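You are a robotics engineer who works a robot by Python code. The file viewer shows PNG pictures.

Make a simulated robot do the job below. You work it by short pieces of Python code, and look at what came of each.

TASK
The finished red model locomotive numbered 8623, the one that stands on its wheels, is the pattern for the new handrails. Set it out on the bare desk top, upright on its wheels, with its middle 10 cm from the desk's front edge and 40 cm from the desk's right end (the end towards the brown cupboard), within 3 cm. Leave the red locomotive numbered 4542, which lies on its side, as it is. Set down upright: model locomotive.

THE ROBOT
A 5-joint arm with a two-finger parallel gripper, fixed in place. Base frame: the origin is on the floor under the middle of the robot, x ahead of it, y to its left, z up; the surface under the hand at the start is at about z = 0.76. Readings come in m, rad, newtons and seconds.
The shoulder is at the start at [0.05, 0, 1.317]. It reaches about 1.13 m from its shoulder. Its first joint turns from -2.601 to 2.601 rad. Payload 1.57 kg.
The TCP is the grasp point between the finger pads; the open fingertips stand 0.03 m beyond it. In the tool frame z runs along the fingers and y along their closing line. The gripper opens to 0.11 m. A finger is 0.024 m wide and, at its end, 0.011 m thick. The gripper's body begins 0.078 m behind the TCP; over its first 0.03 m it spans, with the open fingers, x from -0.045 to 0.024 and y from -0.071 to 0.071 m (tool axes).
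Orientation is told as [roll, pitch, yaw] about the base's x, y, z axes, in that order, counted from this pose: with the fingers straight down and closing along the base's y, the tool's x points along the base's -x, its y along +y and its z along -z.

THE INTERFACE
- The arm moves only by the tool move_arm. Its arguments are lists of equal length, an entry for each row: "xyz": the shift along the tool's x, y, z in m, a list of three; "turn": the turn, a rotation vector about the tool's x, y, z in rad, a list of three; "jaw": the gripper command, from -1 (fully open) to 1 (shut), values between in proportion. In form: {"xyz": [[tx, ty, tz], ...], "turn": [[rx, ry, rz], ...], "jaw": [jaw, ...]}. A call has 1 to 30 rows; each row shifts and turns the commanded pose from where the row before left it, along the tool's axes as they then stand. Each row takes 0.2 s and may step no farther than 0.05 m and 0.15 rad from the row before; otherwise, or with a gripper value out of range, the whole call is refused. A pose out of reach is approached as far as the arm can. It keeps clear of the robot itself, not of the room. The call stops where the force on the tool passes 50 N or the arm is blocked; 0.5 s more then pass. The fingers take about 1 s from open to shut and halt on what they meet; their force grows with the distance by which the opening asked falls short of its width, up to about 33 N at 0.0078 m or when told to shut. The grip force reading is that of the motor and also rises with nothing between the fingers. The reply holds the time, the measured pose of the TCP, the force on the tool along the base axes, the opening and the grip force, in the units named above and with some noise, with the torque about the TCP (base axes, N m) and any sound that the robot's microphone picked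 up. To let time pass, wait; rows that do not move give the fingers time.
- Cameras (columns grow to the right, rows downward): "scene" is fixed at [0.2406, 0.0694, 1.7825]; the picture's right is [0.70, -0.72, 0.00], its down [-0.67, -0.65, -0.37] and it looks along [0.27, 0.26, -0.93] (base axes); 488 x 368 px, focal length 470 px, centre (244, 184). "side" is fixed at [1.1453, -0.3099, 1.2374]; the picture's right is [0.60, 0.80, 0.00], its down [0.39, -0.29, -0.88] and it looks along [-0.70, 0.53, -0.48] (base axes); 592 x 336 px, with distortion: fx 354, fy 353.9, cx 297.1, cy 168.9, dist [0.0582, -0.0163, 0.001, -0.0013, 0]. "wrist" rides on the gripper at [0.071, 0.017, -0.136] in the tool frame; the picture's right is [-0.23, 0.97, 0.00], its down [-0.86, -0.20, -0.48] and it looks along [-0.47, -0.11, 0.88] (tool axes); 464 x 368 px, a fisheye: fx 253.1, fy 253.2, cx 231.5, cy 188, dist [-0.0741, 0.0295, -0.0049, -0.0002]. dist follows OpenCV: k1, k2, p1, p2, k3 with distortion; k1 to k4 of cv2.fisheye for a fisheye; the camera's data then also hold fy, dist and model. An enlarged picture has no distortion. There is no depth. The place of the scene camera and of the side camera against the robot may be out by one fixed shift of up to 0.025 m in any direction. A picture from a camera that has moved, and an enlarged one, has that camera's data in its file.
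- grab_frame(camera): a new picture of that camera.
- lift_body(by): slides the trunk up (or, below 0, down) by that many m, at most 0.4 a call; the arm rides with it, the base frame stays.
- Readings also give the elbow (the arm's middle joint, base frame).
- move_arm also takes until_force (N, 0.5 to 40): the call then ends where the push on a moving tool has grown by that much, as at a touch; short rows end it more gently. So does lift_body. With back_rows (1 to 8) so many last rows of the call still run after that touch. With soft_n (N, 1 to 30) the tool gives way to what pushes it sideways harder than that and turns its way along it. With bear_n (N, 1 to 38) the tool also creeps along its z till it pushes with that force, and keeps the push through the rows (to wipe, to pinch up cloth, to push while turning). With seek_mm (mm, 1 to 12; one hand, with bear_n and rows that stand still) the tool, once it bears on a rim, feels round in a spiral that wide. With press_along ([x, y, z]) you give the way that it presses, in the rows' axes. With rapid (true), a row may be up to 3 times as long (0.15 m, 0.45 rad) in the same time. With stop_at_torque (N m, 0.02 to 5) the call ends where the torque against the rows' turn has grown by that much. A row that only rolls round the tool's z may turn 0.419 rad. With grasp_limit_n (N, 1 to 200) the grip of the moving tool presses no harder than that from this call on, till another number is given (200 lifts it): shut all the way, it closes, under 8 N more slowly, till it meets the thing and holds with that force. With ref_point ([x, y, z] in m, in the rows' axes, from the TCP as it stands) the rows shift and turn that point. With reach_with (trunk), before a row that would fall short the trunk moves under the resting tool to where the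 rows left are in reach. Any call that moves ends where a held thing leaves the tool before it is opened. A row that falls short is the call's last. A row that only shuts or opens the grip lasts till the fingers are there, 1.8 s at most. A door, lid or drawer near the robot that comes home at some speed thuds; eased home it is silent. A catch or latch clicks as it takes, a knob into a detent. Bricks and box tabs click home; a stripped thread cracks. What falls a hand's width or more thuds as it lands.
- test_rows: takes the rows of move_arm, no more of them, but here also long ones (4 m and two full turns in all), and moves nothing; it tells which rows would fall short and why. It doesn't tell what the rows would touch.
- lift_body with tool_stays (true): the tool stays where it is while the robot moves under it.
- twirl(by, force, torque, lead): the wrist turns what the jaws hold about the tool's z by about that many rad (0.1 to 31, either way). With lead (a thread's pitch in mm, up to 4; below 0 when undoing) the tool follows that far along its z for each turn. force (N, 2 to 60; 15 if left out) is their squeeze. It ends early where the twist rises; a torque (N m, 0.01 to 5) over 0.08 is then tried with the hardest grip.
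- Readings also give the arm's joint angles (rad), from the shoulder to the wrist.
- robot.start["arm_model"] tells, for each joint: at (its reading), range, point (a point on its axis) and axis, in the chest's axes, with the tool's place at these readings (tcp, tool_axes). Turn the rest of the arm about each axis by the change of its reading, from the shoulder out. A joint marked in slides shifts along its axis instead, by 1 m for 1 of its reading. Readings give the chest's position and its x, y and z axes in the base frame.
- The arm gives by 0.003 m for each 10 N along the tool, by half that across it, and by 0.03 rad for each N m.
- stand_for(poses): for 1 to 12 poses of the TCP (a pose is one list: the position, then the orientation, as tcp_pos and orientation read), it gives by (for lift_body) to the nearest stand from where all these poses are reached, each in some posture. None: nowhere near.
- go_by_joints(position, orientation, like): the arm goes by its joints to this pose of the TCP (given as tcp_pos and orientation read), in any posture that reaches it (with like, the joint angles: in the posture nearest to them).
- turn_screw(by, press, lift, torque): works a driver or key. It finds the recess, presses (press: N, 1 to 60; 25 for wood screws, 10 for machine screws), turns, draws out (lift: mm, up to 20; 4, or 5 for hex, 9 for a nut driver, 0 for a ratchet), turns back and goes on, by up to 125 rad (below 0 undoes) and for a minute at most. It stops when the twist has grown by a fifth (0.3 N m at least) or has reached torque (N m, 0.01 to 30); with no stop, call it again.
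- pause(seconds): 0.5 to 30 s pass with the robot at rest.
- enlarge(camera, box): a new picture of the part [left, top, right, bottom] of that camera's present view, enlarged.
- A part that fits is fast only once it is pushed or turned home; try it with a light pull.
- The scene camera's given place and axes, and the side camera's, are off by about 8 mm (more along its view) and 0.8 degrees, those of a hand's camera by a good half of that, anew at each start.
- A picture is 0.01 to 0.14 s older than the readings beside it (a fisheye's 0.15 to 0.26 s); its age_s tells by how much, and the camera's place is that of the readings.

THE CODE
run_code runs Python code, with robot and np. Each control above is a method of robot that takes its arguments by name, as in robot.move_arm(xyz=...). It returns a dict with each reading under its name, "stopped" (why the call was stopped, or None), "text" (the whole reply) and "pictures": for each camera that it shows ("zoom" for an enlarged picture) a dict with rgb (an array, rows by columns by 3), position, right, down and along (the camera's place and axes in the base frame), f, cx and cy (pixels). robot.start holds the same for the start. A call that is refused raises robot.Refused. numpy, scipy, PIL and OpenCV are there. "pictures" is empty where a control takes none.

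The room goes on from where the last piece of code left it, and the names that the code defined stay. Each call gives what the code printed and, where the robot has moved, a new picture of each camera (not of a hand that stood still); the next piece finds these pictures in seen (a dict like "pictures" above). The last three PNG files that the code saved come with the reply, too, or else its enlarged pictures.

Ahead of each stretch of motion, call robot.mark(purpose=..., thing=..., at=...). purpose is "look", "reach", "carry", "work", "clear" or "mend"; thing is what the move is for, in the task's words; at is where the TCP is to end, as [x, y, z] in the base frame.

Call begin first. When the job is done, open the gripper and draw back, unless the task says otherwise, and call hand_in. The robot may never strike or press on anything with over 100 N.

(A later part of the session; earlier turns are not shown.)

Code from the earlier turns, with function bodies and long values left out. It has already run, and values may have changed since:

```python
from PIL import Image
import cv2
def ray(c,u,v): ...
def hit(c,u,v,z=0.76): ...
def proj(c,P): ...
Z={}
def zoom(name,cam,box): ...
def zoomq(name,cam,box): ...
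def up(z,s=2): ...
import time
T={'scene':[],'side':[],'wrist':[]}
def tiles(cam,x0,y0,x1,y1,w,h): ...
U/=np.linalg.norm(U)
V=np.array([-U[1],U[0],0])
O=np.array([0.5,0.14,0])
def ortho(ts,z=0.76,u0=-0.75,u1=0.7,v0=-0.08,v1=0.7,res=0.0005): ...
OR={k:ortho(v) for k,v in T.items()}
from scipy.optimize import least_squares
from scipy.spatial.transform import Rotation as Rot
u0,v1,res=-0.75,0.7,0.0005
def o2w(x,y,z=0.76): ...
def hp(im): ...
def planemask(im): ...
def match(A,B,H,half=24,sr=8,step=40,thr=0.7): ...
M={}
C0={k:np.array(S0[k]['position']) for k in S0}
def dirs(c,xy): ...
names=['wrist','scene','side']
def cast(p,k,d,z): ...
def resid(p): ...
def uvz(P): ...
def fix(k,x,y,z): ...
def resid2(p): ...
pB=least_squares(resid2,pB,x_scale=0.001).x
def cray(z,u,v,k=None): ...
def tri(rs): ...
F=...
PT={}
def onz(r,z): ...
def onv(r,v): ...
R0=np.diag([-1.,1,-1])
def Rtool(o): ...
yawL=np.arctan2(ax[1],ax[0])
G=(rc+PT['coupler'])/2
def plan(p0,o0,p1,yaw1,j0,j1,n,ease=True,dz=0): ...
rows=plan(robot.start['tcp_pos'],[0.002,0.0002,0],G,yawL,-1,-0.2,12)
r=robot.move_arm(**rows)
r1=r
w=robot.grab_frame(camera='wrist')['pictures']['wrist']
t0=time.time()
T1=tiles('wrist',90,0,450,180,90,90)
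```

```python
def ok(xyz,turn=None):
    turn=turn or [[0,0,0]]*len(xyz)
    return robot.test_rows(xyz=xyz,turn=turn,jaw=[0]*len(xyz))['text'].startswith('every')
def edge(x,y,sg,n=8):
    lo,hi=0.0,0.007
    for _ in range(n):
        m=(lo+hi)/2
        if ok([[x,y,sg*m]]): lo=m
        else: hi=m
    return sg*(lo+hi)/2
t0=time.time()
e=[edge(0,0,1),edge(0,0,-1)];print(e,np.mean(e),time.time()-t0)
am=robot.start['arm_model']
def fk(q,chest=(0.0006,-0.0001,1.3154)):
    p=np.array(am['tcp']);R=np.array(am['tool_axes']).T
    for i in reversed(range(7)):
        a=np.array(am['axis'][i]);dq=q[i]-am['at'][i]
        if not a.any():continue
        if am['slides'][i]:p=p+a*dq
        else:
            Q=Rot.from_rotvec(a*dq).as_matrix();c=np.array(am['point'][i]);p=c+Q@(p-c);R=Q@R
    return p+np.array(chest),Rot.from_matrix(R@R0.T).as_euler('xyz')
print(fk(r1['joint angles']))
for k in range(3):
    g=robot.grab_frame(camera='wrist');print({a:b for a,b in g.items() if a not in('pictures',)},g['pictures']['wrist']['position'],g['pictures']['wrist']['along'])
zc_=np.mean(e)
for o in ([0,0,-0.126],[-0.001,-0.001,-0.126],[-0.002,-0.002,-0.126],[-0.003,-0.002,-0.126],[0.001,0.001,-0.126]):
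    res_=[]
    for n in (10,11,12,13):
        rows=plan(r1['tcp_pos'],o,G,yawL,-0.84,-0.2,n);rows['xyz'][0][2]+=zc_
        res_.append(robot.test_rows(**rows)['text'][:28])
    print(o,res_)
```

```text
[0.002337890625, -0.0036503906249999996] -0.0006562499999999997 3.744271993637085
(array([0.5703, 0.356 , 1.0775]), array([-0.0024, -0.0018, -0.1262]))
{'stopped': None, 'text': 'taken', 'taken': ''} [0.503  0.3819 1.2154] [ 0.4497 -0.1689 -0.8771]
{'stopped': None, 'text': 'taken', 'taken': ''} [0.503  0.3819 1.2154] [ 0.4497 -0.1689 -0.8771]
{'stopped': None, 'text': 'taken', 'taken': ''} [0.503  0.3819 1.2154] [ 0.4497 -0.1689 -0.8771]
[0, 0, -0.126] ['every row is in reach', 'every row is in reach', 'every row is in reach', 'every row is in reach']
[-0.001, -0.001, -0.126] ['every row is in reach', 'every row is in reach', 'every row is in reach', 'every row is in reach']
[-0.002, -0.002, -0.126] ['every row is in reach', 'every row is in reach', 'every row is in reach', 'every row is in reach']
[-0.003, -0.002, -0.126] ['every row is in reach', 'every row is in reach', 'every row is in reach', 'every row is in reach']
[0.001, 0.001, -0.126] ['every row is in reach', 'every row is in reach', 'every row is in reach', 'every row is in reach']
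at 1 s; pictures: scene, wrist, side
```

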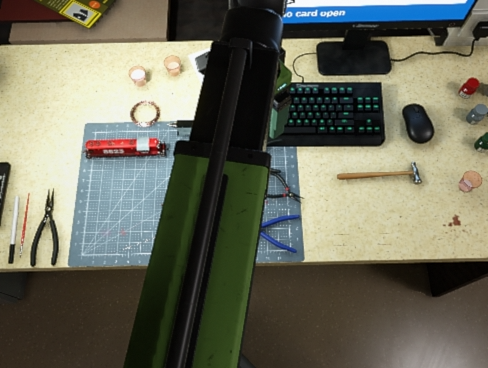

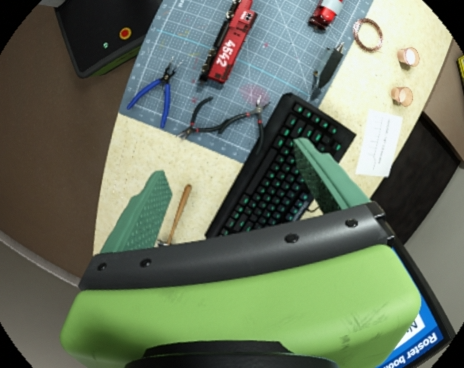

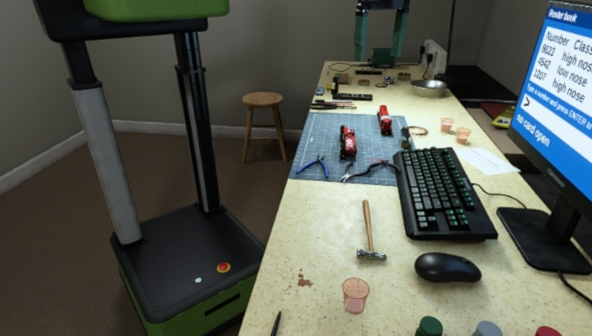

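```python
def band(pre=None,n=7):
    pre=pre or dict(xyz=[],turn=[])
    out=[]
    for sg in (1,-1):
        lo,hi=0.0,0.0064
        for _ in range(n):
            m=(lo+hi)/2
            if ok(pre['xyz']+[[0,0,sg*m]],pre['turn']+[[0,0,0]]): lo=m
            else: hi=m
        out.append(sg*(lo+hi)/2)
    return float(np.mean(out)),out
def level_plan(p0,o0,p1,yaw1,j0,j1,n,ease=True):
    c0,e0=band()
    rows=plan(p0,o0,p1,yaw1,j0,j1,n,ease);rows['xyz'][0][2]+=c0
    c1,e1=band(rows)
    rows=plan(p0,o0,p1,yaw1,j0,j1,n,ease,dz=-c1);rows['xyz'][0][2]+=c0
    print('band',c0,e0,c1,e1)
    return rows,robot.test_rows(**rows)['text']
rows,tx=level_plan(r1['tcp_pos'],[-0.002,-0.0018,-0.126],G,yawL,-0.84,-0.2,11);print(tx)
if tx.startswith('every'):
    robot.mark(purpose='reach',thing='red model locomotive 8623',at=[float(G[0]),float(G[1]),0.815])
    r2=robot.move_arm(**rows);print(r2['text'])
    w=robot.grab_frame(camera='wrist')['pictures']['wrist'];W2=w
    up(w,3).save('w2.png')
```

```text
band -0.0006750000000000003 [0.002325, -0.0036750000000000003] 0.0 [2.5e-05, -2.5e-05]
every row is in reach
t: 3.9
tcp_pos: [0.4106, 0.6223, 1.0784]
orientation: [0.002, 0.006, -0.77]
force: [0.0, 0.7, 0.3]
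moment: [-0.01, 0.0, 0.0]
width: 0.0673
grasp_force: 0.1
joint angles: [-1.044, 0.0, 0.0, 0.197, 0.005, -1.569, 1.813]
elbow: [0.3651, 0.5339, 1.316]
joints allow a turn about the tool's z of: [1.047, -4.712]
trunk travel left (down, up): [-0.812, 0.158]
chest position: [0.0005, -0.0001, 1.3154]
chest axes: [[1.0, 0.0, 0.0001], [0.0, 1.0, 0.0], [-0.0001, 0.0, 1.0]]
at 4 s; pictures: scene, wrist, side, w2.png
```

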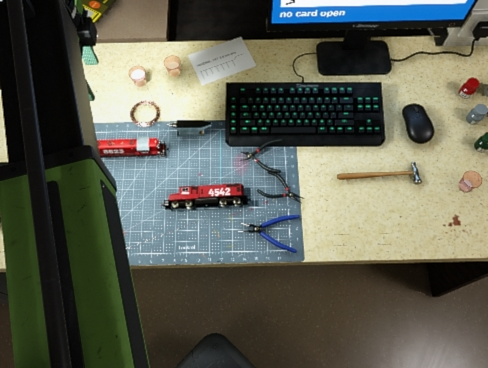

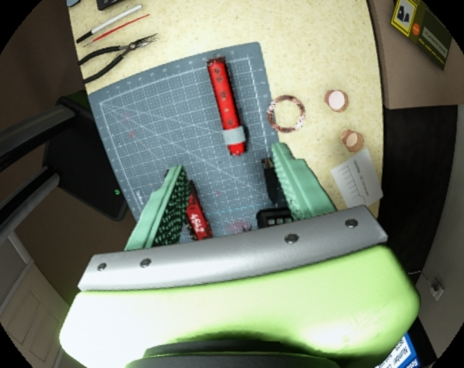

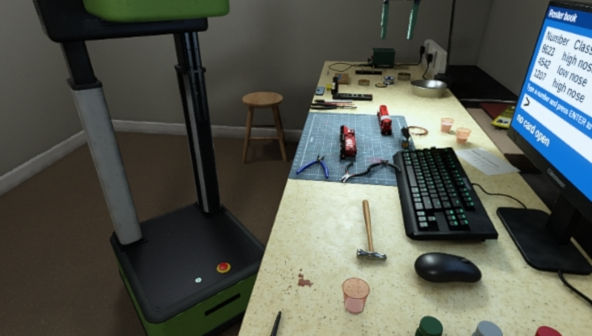

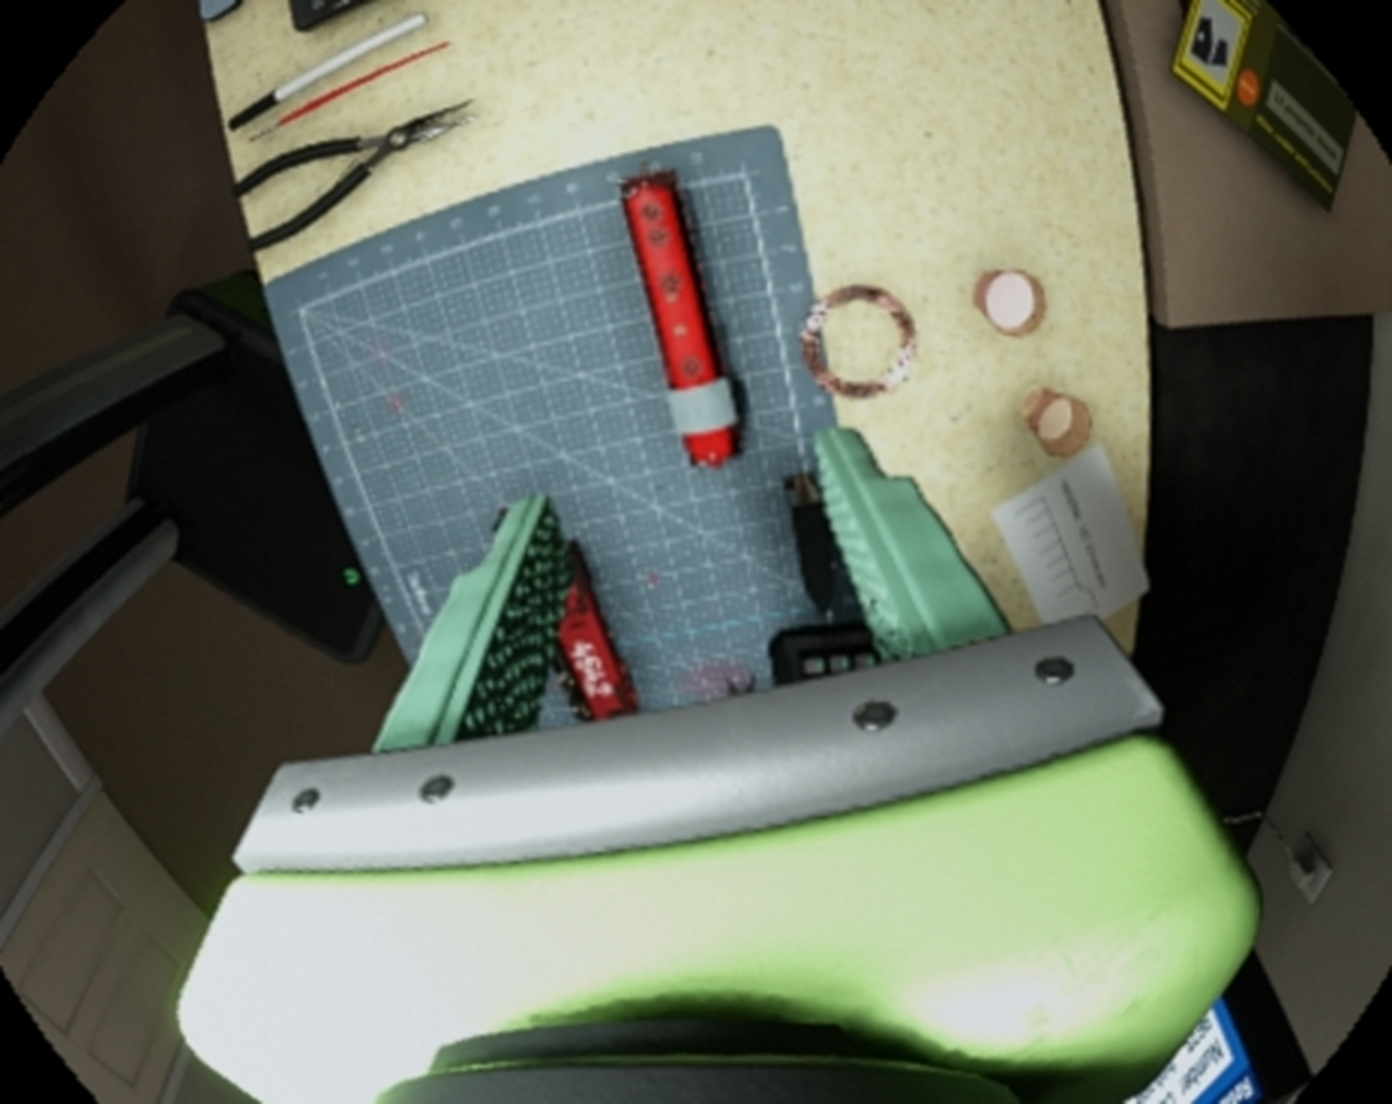

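```python
T2=tiles('wrist',80,0,400,210,80,80)
T['w1']=T1;T['w2']=T2
OR['w1']=ortho(T1);OR['w2']=ortho(T2)
C0['w1']=np.array(T1[0]['position']);C0['w2']=np.array(T2[0]['position'])
def Rc(c): return np.stack([c['right'],c['down'],c['along']],1)
def w2o(P): P=np.asarray(P);return np.stack([((P-O)@U-u0)/res,(v1-(P-O)@V)/res],-1)
WV=['wrist','w1','w2']
# params: mount t,r (cam frame) 0:6, scene 6:12, side 12:18, zd, t, shift 20:23, per-view 23:
def corr(p,k):
    if k in WV:
        R=Rc(T[k][0]);j=23+6*WV.index(k)
        return C0[k]+R@p[0:3]+p[j:j+3],Rot.from_rotvec(R@p[3:6]+p[j+3:j+6])
    i=names.index(k);return C0[k]+p[6*i:6*i+3],Rot.from_rotvec(p[6*i+3:6*i+6])
def cast2(p,k,xy,z):
    o,Q=corr(p,k);d=Q.apply(dirs(C0[k],np.atleast_2d(xy)));return o+d*((z-o[2])/d[:,2])[:,None]
def uncast(p,k,P):
    o,Q=corr(p,k);d=Q.inv().apply(P-o);return w2o(C0[k]+d*((0.76-C0[k][2])/d[:,2])[:,None])
p=np.r_[pB,np.zeros(18)];R=Rc(T['wrist'][0]);p[0:3]=R.T@pB[0:3];p[3:6]=R.T@pB[3:6]
def addmatch(a_,b_,sr=12):
    P=np.array([O+a*U+b*V+[0,0,p[18]+0.001] for a,b in [(-.6,0),(.4,0),(.4,.6),(-.6,.6)]])
    H,_=cv2.findHomography(uncast(p,a_,P),uncast(p,b_,P))
    m=match(OR[a_],OR[b_],H,sr=sr+10);d=m[m[:,4]==0]
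    H,_=cv2.findHomography(d[:,:2],d[:,2:4],cv2.RANSAC,1.5)
    m=match(OR[a_],OR[b_],H,sr=6);M[a_,b_]=m;print(a_,b_,len(m),m[:,4].sum())
addmatch('wrist','w1');addmatch('scene','w2');addmatch('wrist','w2')
def resid3(p,grid=False):
    r=[]
    for (a_,b_),m in M.items():
        z=p[18]+p[19]*m[:,4]
        r.append(((cast2(p,a_,m[:,:2],z)-cast2(p,b_,m[:,2:4],z))[:,:2]/0.0004).ravel())
    a=cast2(p,'wrist',np.array([[377,496],[972,895]])*1.5,p[18]+p[19]);sc=np.linalg.norm(a[0]-a[1])/(0.0254*np.hypot(18,12))
    r=np.concatenate(r)/sc; r=np.sign(r)*np.sqrt(np.log1p(r*r))
    pv=p[23:].reshape(-1,6)
    pr=[p[0:3]/0.003,p[3:6]/0.005,(p[6:9]-p[20:23])/0.006,p[9:12]/0.009,(p[12:15]-p[20:23])/0.006,p[15:18]/0.009,[(p[18]-0.757)/0.015],p[20:23]/0.012,(pv[:,:3]/0.0005).ravel(),(pv[:,3:]/0.001).ravel()]
    if grid: pr.append([(sc-1)/0.002])
    resid3.sc=sc
    return np.concatenate([r]+pr)
def cray2(p,z,u,v,k=None):
    k=k or z['cam'];o,Q=corr(p,k);return o,Q.apply(ray(z,u,v)[1])
def report(p):
    resid3(p);print(p[:18].reshape(3,6),p[18:23],p[23:].reshape(-1,6),'scale',resid3.sc)
    for n in F:
        PT[n],e=tri([cray2(p,Z[a],(u-(976 if a=='l2' else 0)-.5)/2,(v-.5)/2) for a,u,v in F[n]])
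    rc=onz(cray2(p,Z['l1'],148/2,435/2),PT['coupler'][2]);G=(rc+PT['coupler'])/2;ax=PT['coupler']-rc
    print('mid',G,uvz(G),'yaw',np.arctan2(ax[1],ax[0]),'fan z',PT['fan4'][2],'corner',uvz(cast2(p,'wrist',np.array([1801,930])*1.5,p[18])))
    return G
for grid in (False,True):
    s=least_squares(resid3,p,x_scale=0.001,args=(grid,));p=s.x;G2=report(p)
print('tcp',uvz(r2['tcp_pos']))
z=zoomq('l5','wrist',[175,50,285,160]);up(z,3).save('l5.png')
Image.fromarray(OR['w2'][300:1500,200:1500]).save('or_w2.png')
```

```text
wrist w1 299 93.0
scene w2 313 143.0
wrist w2 196 72.0
[[-0.0006 -0.0003 -0.0011  0.0001  0.0073 -0.0012]
 [ 0.0117 -0.0036 -0.0253  0.0134 -0.0036  0.0019]
 [ 0.0111 -0.0068 -0.0171 -0.0006 -0.0007  0.0014]] [ 0.7535  0.002   0.0101 -0.0046 -0.0189] [[-0.0013  0.0023 -0.0005 -0.0001  0.0012 -0.0042]
 [ 0.0014 -0.0028 -0.0001 -0.001  -0.0015  0.0072]
 [-0.0001  0.0005  0.0006  0.001  -0.0006 -0.0028]] scale 0.9913197591873287
mid [0.4093 0.617  0.7662] [-0.3989  0.2767  0.7662] yaw -0.7633676085765911 fan z 0.8050100065484384 corner [[0.6016 0.0032 0.7535]]
[[-0.0035 -0.0018 -0.0019  0.0001  0.0073 -0.0013]
 [ 0.0073 -0.0081 -0.0214  0.0134 -0.0036  0.0019]
 [ 0.0132 -0.014  -0.017  -0.0006 -0.0007  0.0014]] [ 0.7501  0.002   0.0091 -0.0099 -0.0171] [[-0.0013  0.0022 -0.0005 -0.0001  0.0012 -0.0042]
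 [ 0.0014 -0.0028 -0.0001 -0.001  -0.0015  0.0072]
 [-0.0002  0.0007  0.0006  0.0011 -0.0005 -0.0028]] scale 0.998498393159687
mid [0.406  0.6165 0.763 ] [-0.4009  0.2741  0.763 ] yaw -0.7633521524708228 fan z 0.8020363218644295 corner [[ 0.6068 -0.0013  0.7501]]
tcp [-0.4017  0.2815  1.0784]
at 4 s; pictures: l5.png, or_w2.png
```

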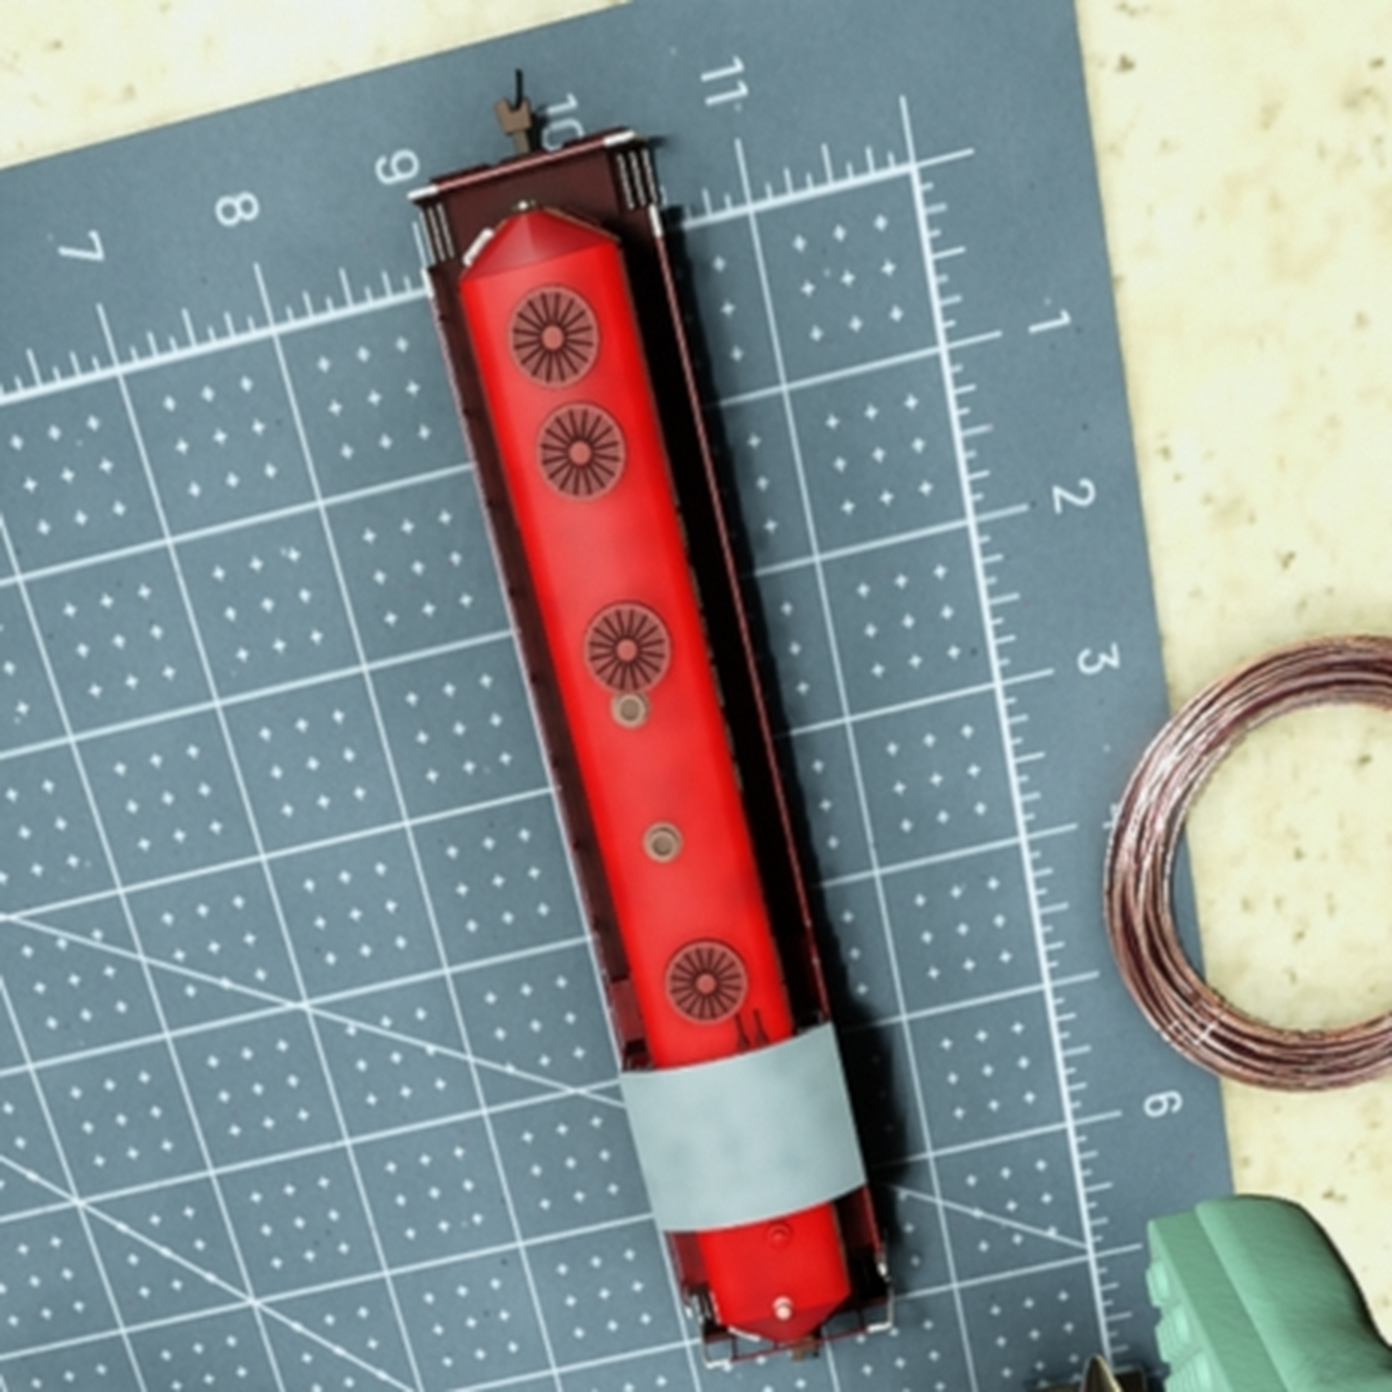

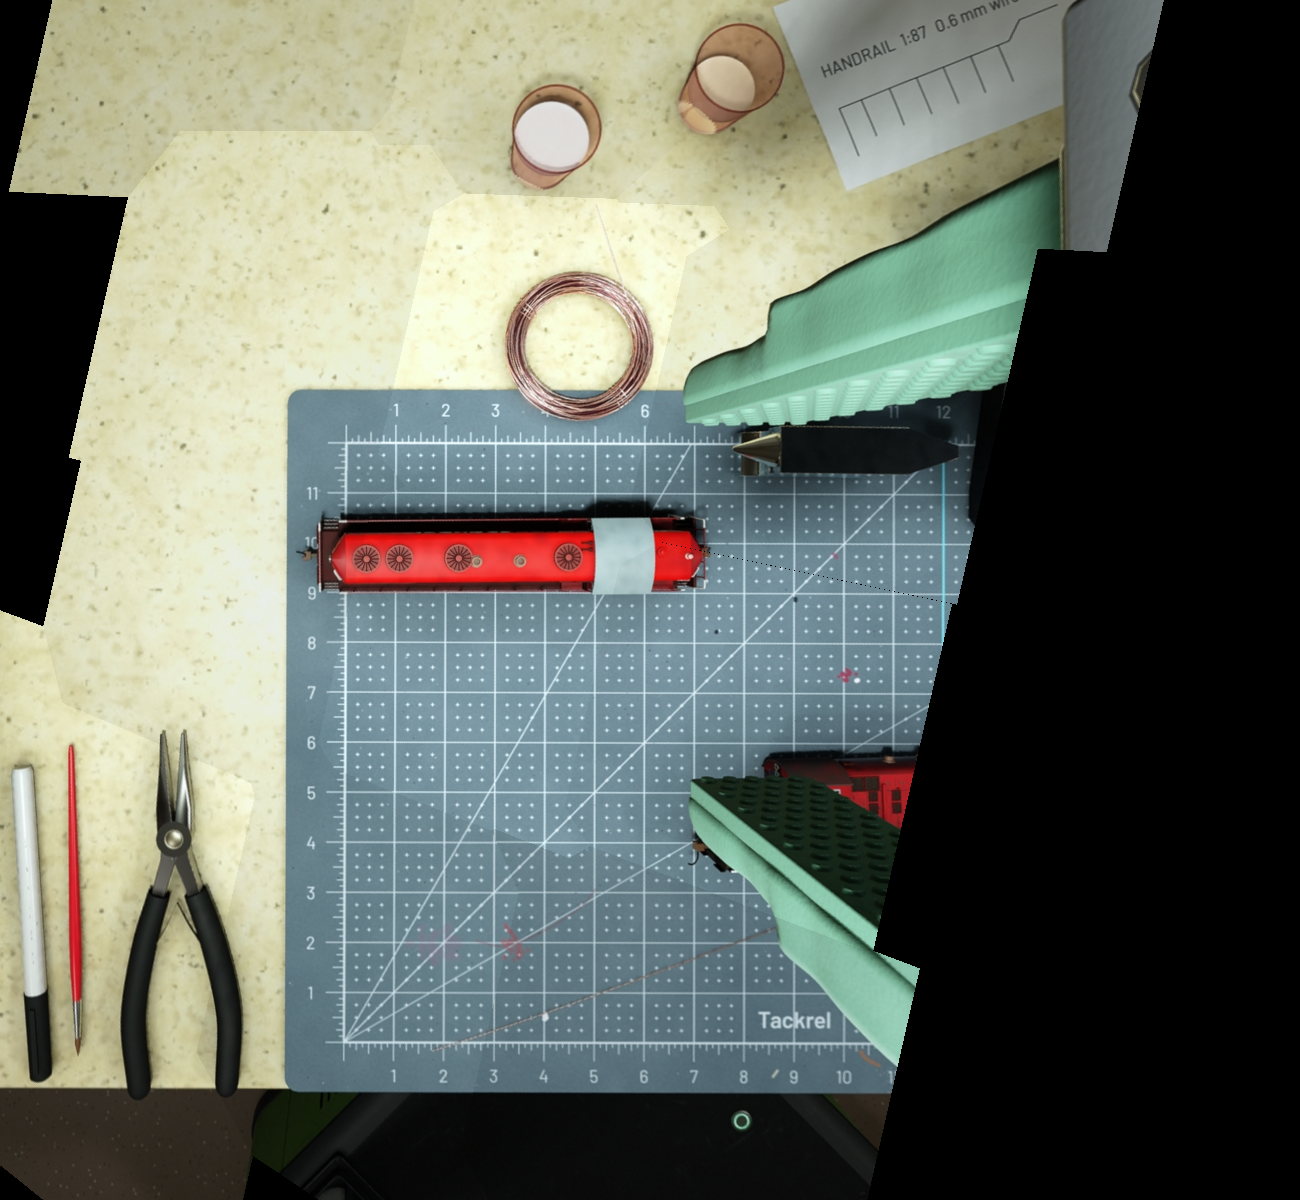

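```python
robot.mark(purpose='reach',thing='red model locomotive 8623',at=[0.408,0.617,0.813])
r3=robot.lift_body(by=-0.215);print(r3['text'])
```

```text
t: 6.8
tcp_pos: [0.4105, 0.6202, 0.8636]
orientation: [0.0, 0.004, -0.77]
force: [0.6, 0.3, -0.4]
moment: [-0.03, 0.0, -0.02]
width: 0.0673
grasp_force: 0.0
joint angles: [-1.044, 0.0, 0.0, 0.197, 0.003, -1.569, 1.813]
elbow: [0.3594, 0.5349, 1.1034]
trunk travel left (down, up): [-0.597, 0.373]
chest position: [-0.0004, -0.0001, 1.1025]
chest axes: [[1.0, 0.0, 0.0002], [0.0, 1.0, -0.0001], [-0.0002, 0.0001, 1.0]]
at 7 s; pictures: scene, wrist, side
```

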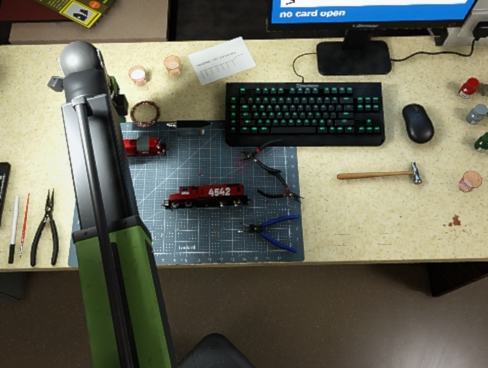

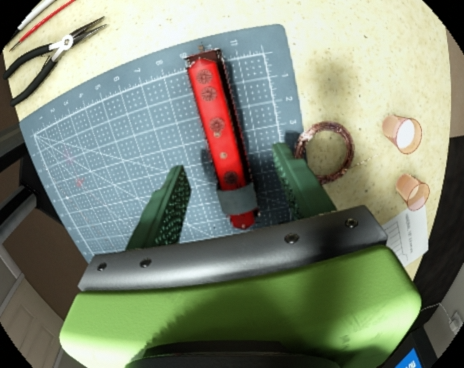

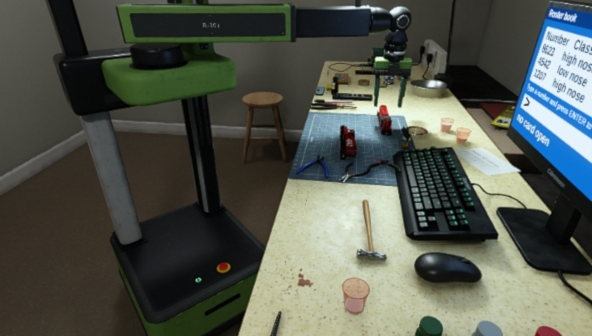

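```python
T3=tiles('wrist',20,0,420,200,100,100);T['w3']=T3;OR['w3']=ortho(T3);C0['w3']=np.array(T3[0]['position']);WV.append('w3');p=np.r_[p,np.zeros(6)]
addmatch('scene','w3');addmatch('w2','w3')
def resid3(p,grid=False):
    r=[]
    for (a_,b_),m in M.items():
        z=p[18]+p[19]*m[:,4]
        r.append(((cast2(p,a_,m[:,:2],z)-cast2(p,b_,m[:,2:4],z))[:,:2]/0.0004).ravel())
    a=cast2(p,'wrist',np.array([[377,496],[972,895]])*1.5,p[18]+p[19]);sc=np.linalg.norm(a[0]-a[1])/(0.0254*np.hypot(18,12))
    r=np.concatenate(r)/sc; r=np.sign(r)*np.sqrt(np.log1p(r*r))
    pv=p[23:].reshape(-1,6).copy();pv[1]/=8
    pr=[p[0:3]/0.003,p[3:6]/0.005,(p[6:9]-p[20:23])/0.006,p[9:12]/0.009,(p[12:15]-p[20:23])/0.006,p[15:18]/0.009,[(p[18]-0.757)/0.015],p[20:23]/0.012,(pv[:,:3]/0.0007).ravel(),(pv[:,3:]/0.0015).ravel()]
    if grid: pr.append([(sc-1)/0.002])
    resid3.sc=sc
    return np.concatenate([r]+pr)
for grid in (False,True):
    s=least_squares(resid3,p,x_scale=0.001,args=(grid,));p=s.x;G2=report(p)
print('tcp',uvz(r3['tcp_pos']))
up(zoomq('s3','side',[355,85,420,140]),3).save('s3.png')
up(zoomq('w3z','wrist',[160,100,305,225]),3).save('w3z.png')
```

```text
scene w3 176 82.0
w2 w3 151 70.0
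[[-0.003  -0.0023 -0.0028  0.0005  0.0055  0.0024]
 [ 0.0064 -0.0109 -0.0188  0.0134 -0.0036  0.0016]
 [ 0.0168 -0.019  -0.017  -0.0006 -0.0007  0.0012]] [ 0.7478  0.002   0.0103 -0.0133 -0.0159] [[ 0.     -0.0002 -0.001  -0.0004  0.0009 -0.0004]
 [ 0.0027 -0.0051 -0.0008 -0.0011 -0.0016  0.0111]
 [-0.0003 -0.0001  0.      0.0006 -0.0007  0.001 ]
 [ 0.0002  0.0004  0.0011 -0.0006 -0.0006 -0.0007]] scale 1.0034193784111842
mid [0.4061 0.6164 0.7607] [-0.4008  0.2741  0.7607] yaw -0.7635997147492799 fan z 0.7999515302539685 corner [[ 0.6119 -0.003   0.7478]]
[[-0.0021 -0.0018 -0.0025  0.0005  0.0055  0.0024]
 [ 0.0078 -0.0094 -0.0202  0.0134 -0.0036  0.0016]
 [ 0.016  -0.0167 -0.0172 -0.0006 -0.0007  0.0012]] [ 0.7487  0.002   0.0106 -0.0116 -0.0166] [[ 0.     -0.0001 -0.0012 -0.0004  0.0009 -0.0004]
 [ 0.0026 -0.005  -0.0009 -0.0011 -0.0016  0.0111]
 [-0.0002 -0.0002 -0.0001  0.0006 -0.0007  0.001 ]
 [ 0.0002  0.0004  0.0014 -0.0006 -0.0006 -0.0007]] scale 1.0010597024861398
mid [0.4071 0.6165 0.7616] [-0.4001  0.2749  0.7616] yaw -0.7636053366046301 fan z 0.8007749315568737 corner [[ 0.6101 -0.0016  0.7487]]
tcp [-0.4003  0.2799  0.8636]
at 7 s; pictures: s3.png, w3z.png
```

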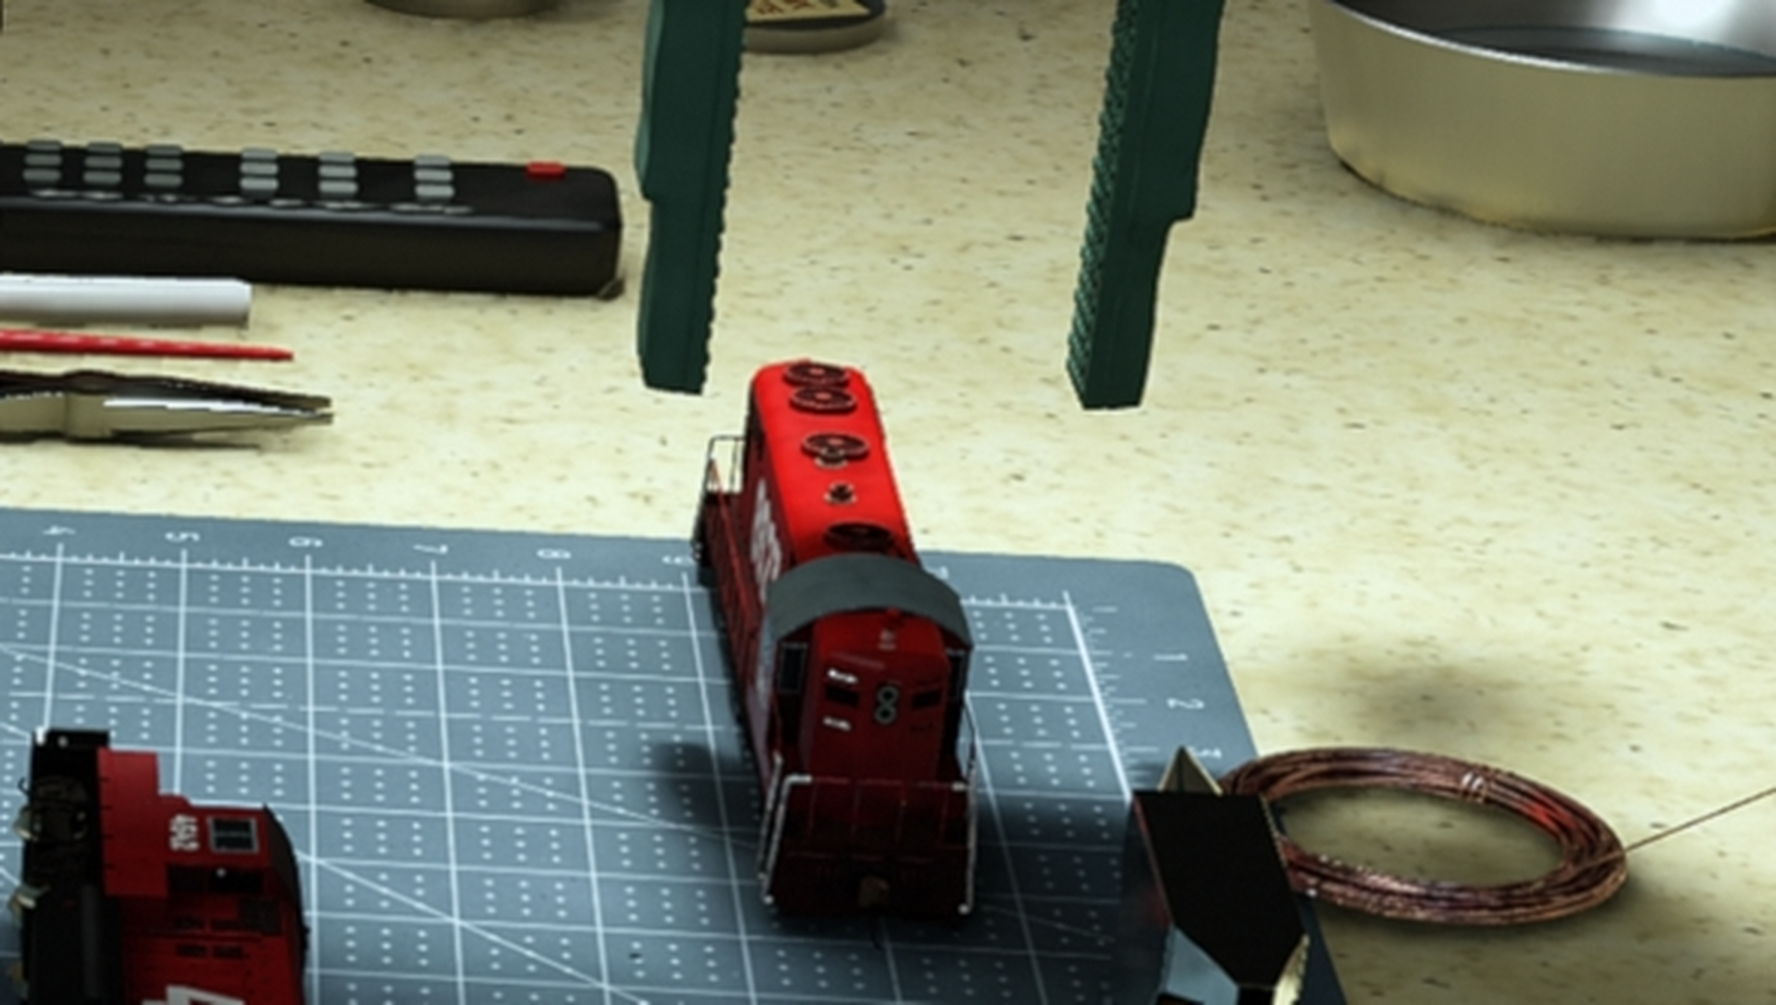

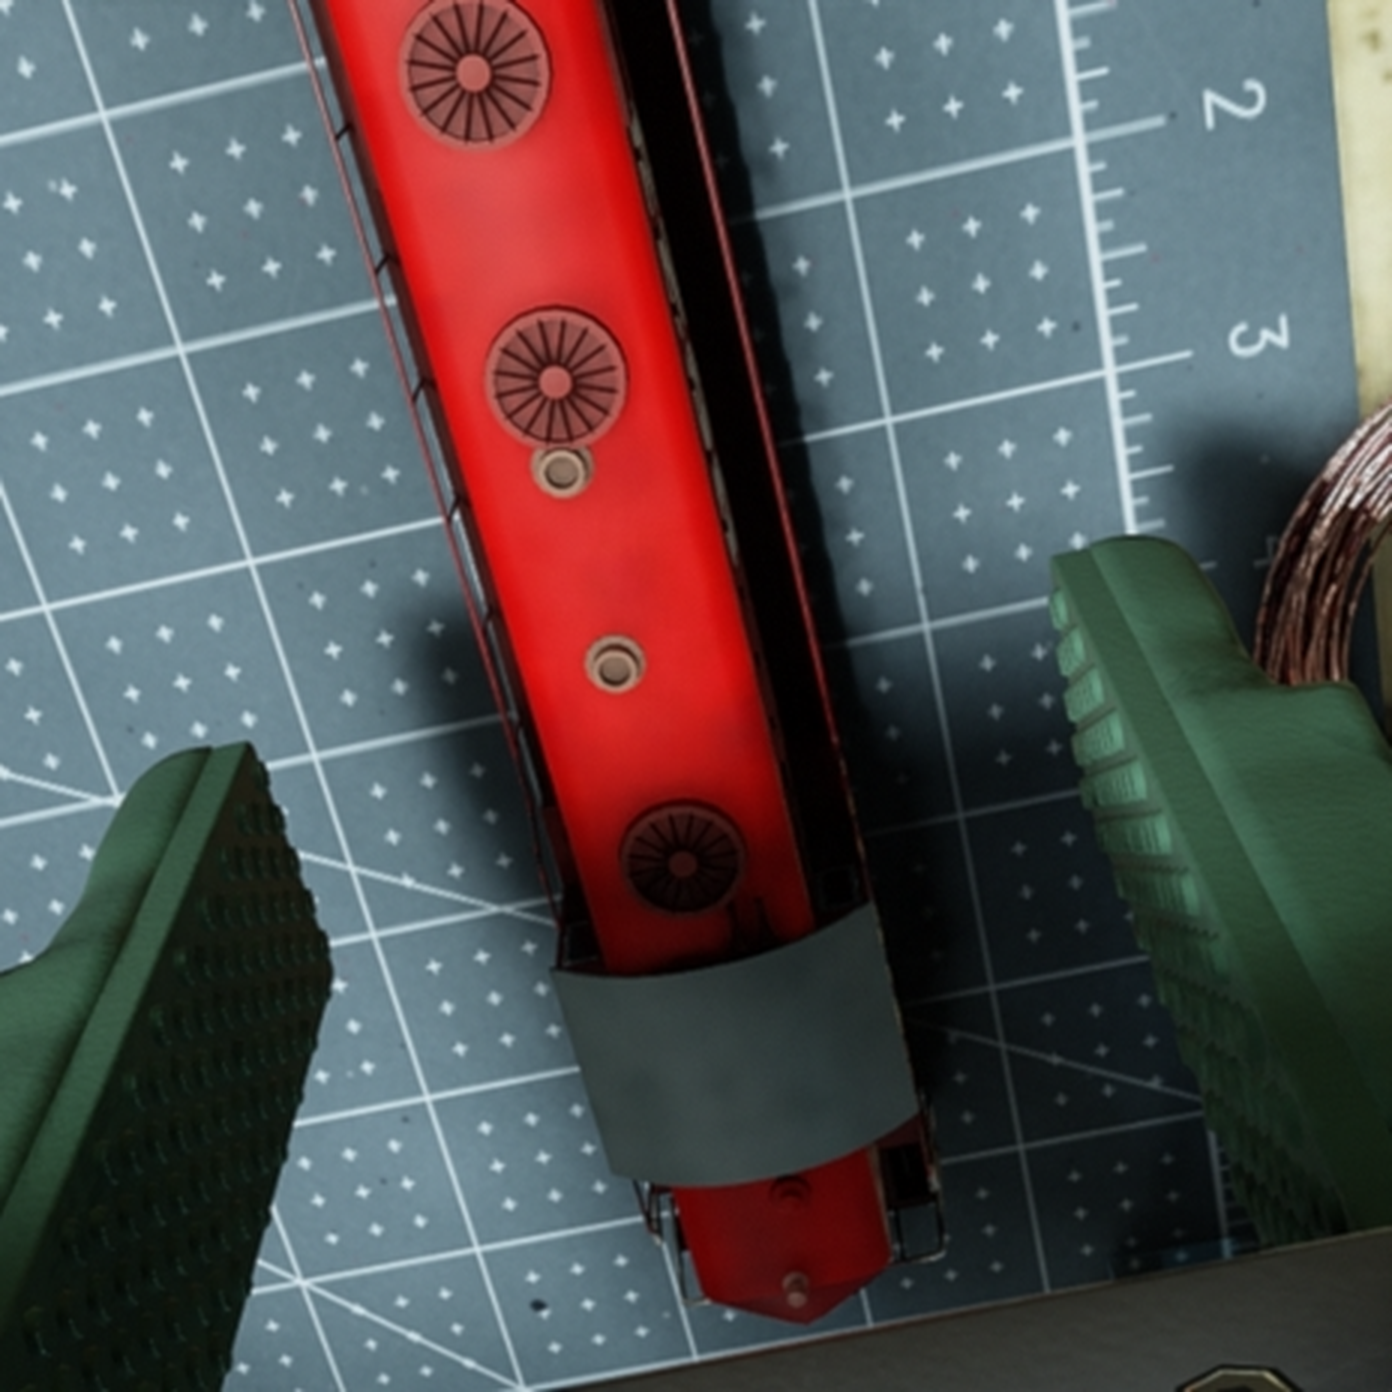

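```python
def r3x(n,u,v,k,s=3): return cray2(p,Z[n],(u+.5)/s-.5,(v+.5)/s-.5,k)
A,e=tri([r3x('s3',701,393,'side'),r3x('w3z',332,970,'w3')]);print('near finger +U corner',uvz(A),e)
B,e=tri([r3x('s3',1067,368,'side'),r3x('w3z',1052,556,'w3')]);print('far finger -U corner',uvz(B),e)
A2=onz(r3x('w3z',248,742,'w3'),(A[2]+B[2])/2);print('near -U',uvz(A2))
print('tips mid',uvz((A+B)/2))
for n,a,b in [('fan2',(823,397),(474,73)),('fan3',(834,444),(555,381)),('stack',(840,490),(615,667)),('fan4',(858,533),(683,863))]:
    P,e=tri([r3x('s3',*a,'side'),r3x('w3z',*b,'w3')]);print(n,uvz(P),e)
zm=p[18]+p[19]
print('hood sides',uvz(onz(r3x('w3z',527,690,'w3'),zm+0.045)),uvz(onz(r3x('w3z',753,640,'w3'),zm+0.045)))
print('rails',uvz(onz(r3x('w3z',497,690,'w3'),zm+0.028)),uvz(onz(r3x('w3z',815,640,'w3'),zm+0.028)))
vr=uvz(onz(r3x('w3z',497,690,'w3'),zm+0.028))[1]
for uv in [(700,467),(800,464),(900,461),(965,450)]: print('rail',uvz(onv(cray2(p,Z['l1'],uv[0]/2,uv[1]/2),vr)))
print('zm',zm)
```

```text
near finger +U corner [-0.3855  0.244   0.824 ] [np.float64(0.2), np.float64(0.2)]
far finger -U corner [-0.41    0.3138  0.8237] [np.float64(0.4), np.float64(0.4)]
near -U [-0.4089  0.2432  0.8239]
tips mid [-0.3978  0.2789  0.8239]
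fan2 [-0.4551  0.2744  0.8009] [np.float64(0.0), np.float64(0.0)]
fan3 [-0.4281  0.2746  0.8006] [np.float64(0.1), np.float64(0.1)]
stack [-0.4001  0.2734  0.8012] [np.float64(0.1), np.float64(0.1)]
fan4 [-0.3779  0.2751  0.8007] [np.float64(0.1), np.float64(0.1)]
hood sides [-0.3977  0.2638  0.7957] [-0.3978  0.2869  0.7957]
rails [-0.3921  0.258   0.7787] [-0.39    0.2925  0.7787]
rail [-0.4133  0.258   0.7783]
rail [-0.399   0.258   0.7785]
rail [-0.3847  0.258   0.7787]
rail [-0.3747  0.258   0.7817]
zm 0.7507155706236552
at 7 s; pictures: none, as the robot has not moved
```

```python
c0,e0=band();print(c0,e0)
d=-0.002*U-0.0038*V
R=Rtool(r3['orientation']);sh=R.T@d
rows=dict(xyz=[[sh[0]/2,sh[1]/2,c0],[sh[0]/2,sh[1]/2,0]],turn=[[0,0,-0.003]]*2,jaw=[-0.05,0.1])
tx=robot.test_rows(**rows)['text'];print(tx)
assert tx.startswith('every')
tg=np.array(r3['tcp_pos'])+d+[0,0,-0.042]
robot.mark(purpose='reach',thing='red model locomotive 8623',at=tg.tolist())
r4=robot.move_arm(**rows);print(r4['text'])
r5=robot.lift_body(by=-0.042,until_force=5);print(r5['text'])
up(zoomq('s4','side',[365,98,410,138]),3).save('s4.png')
up(zoomq('w4z','wrist',[160,100,305,225]),3).save('w4z.png')
```

```text
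0.0002500000000000002 [0.0032250000000000004, -0.002725]
every row is in reach
t: 7.6
tcp_pos: [0.4064, 0.6201, 0.8643]
orientation: [0.002, 0.005, -0.763]
force: [-0.3, 0.4, 0.2]
moment: [-0.01, -0.01, 0.01]
width: 0.0492
grasp_force: 0.1
joint angles: [-1.047, 0.0, 0.0, 0.195, 0.003, -1.569, 1.81]
elbow: [0.3575, 0.5361, 1.1014]
joints allow a turn about the tool's z of: [1.047, -4.712]
trunk travel left (down, up): [-0.597, 0.373]
chest position: [-0.0004, -0.0001, 1.1026]
chest axes: [[1.0, 0.0, 0.0002], [0.0, 1.0, -0.0001], [-0.0002, 0.0001, 1.0]]
t: 10.8
tcp_pos: [0.4055, 0.6194, 0.8217]
orientation: [0.0, 0.004, -0.76]
force: [-0.4, -0.6, 0.0]
moment: [-0.03, 0.0, 0.0]
width: 0.0492
grasp_force: 0.1
joint angles: [-1.047, 0.0, 0.0, 0.195, 0.003, -1.569, 1.808]
elbow: [0.3572, 0.5329, 1.0629]
trunk travel left (down, up): [-0.555, 0.415]
chest position: [-0.0002, -0.0001, 1.0605]
chest axes: [[1.0, 0.0, 0.0001], [0.0, 1.0, -0.0001], [-0.0001, 0.0001, 1.0]]
at 11 s; pictures: scene, wrist, side, s4.png, w4z.png
```

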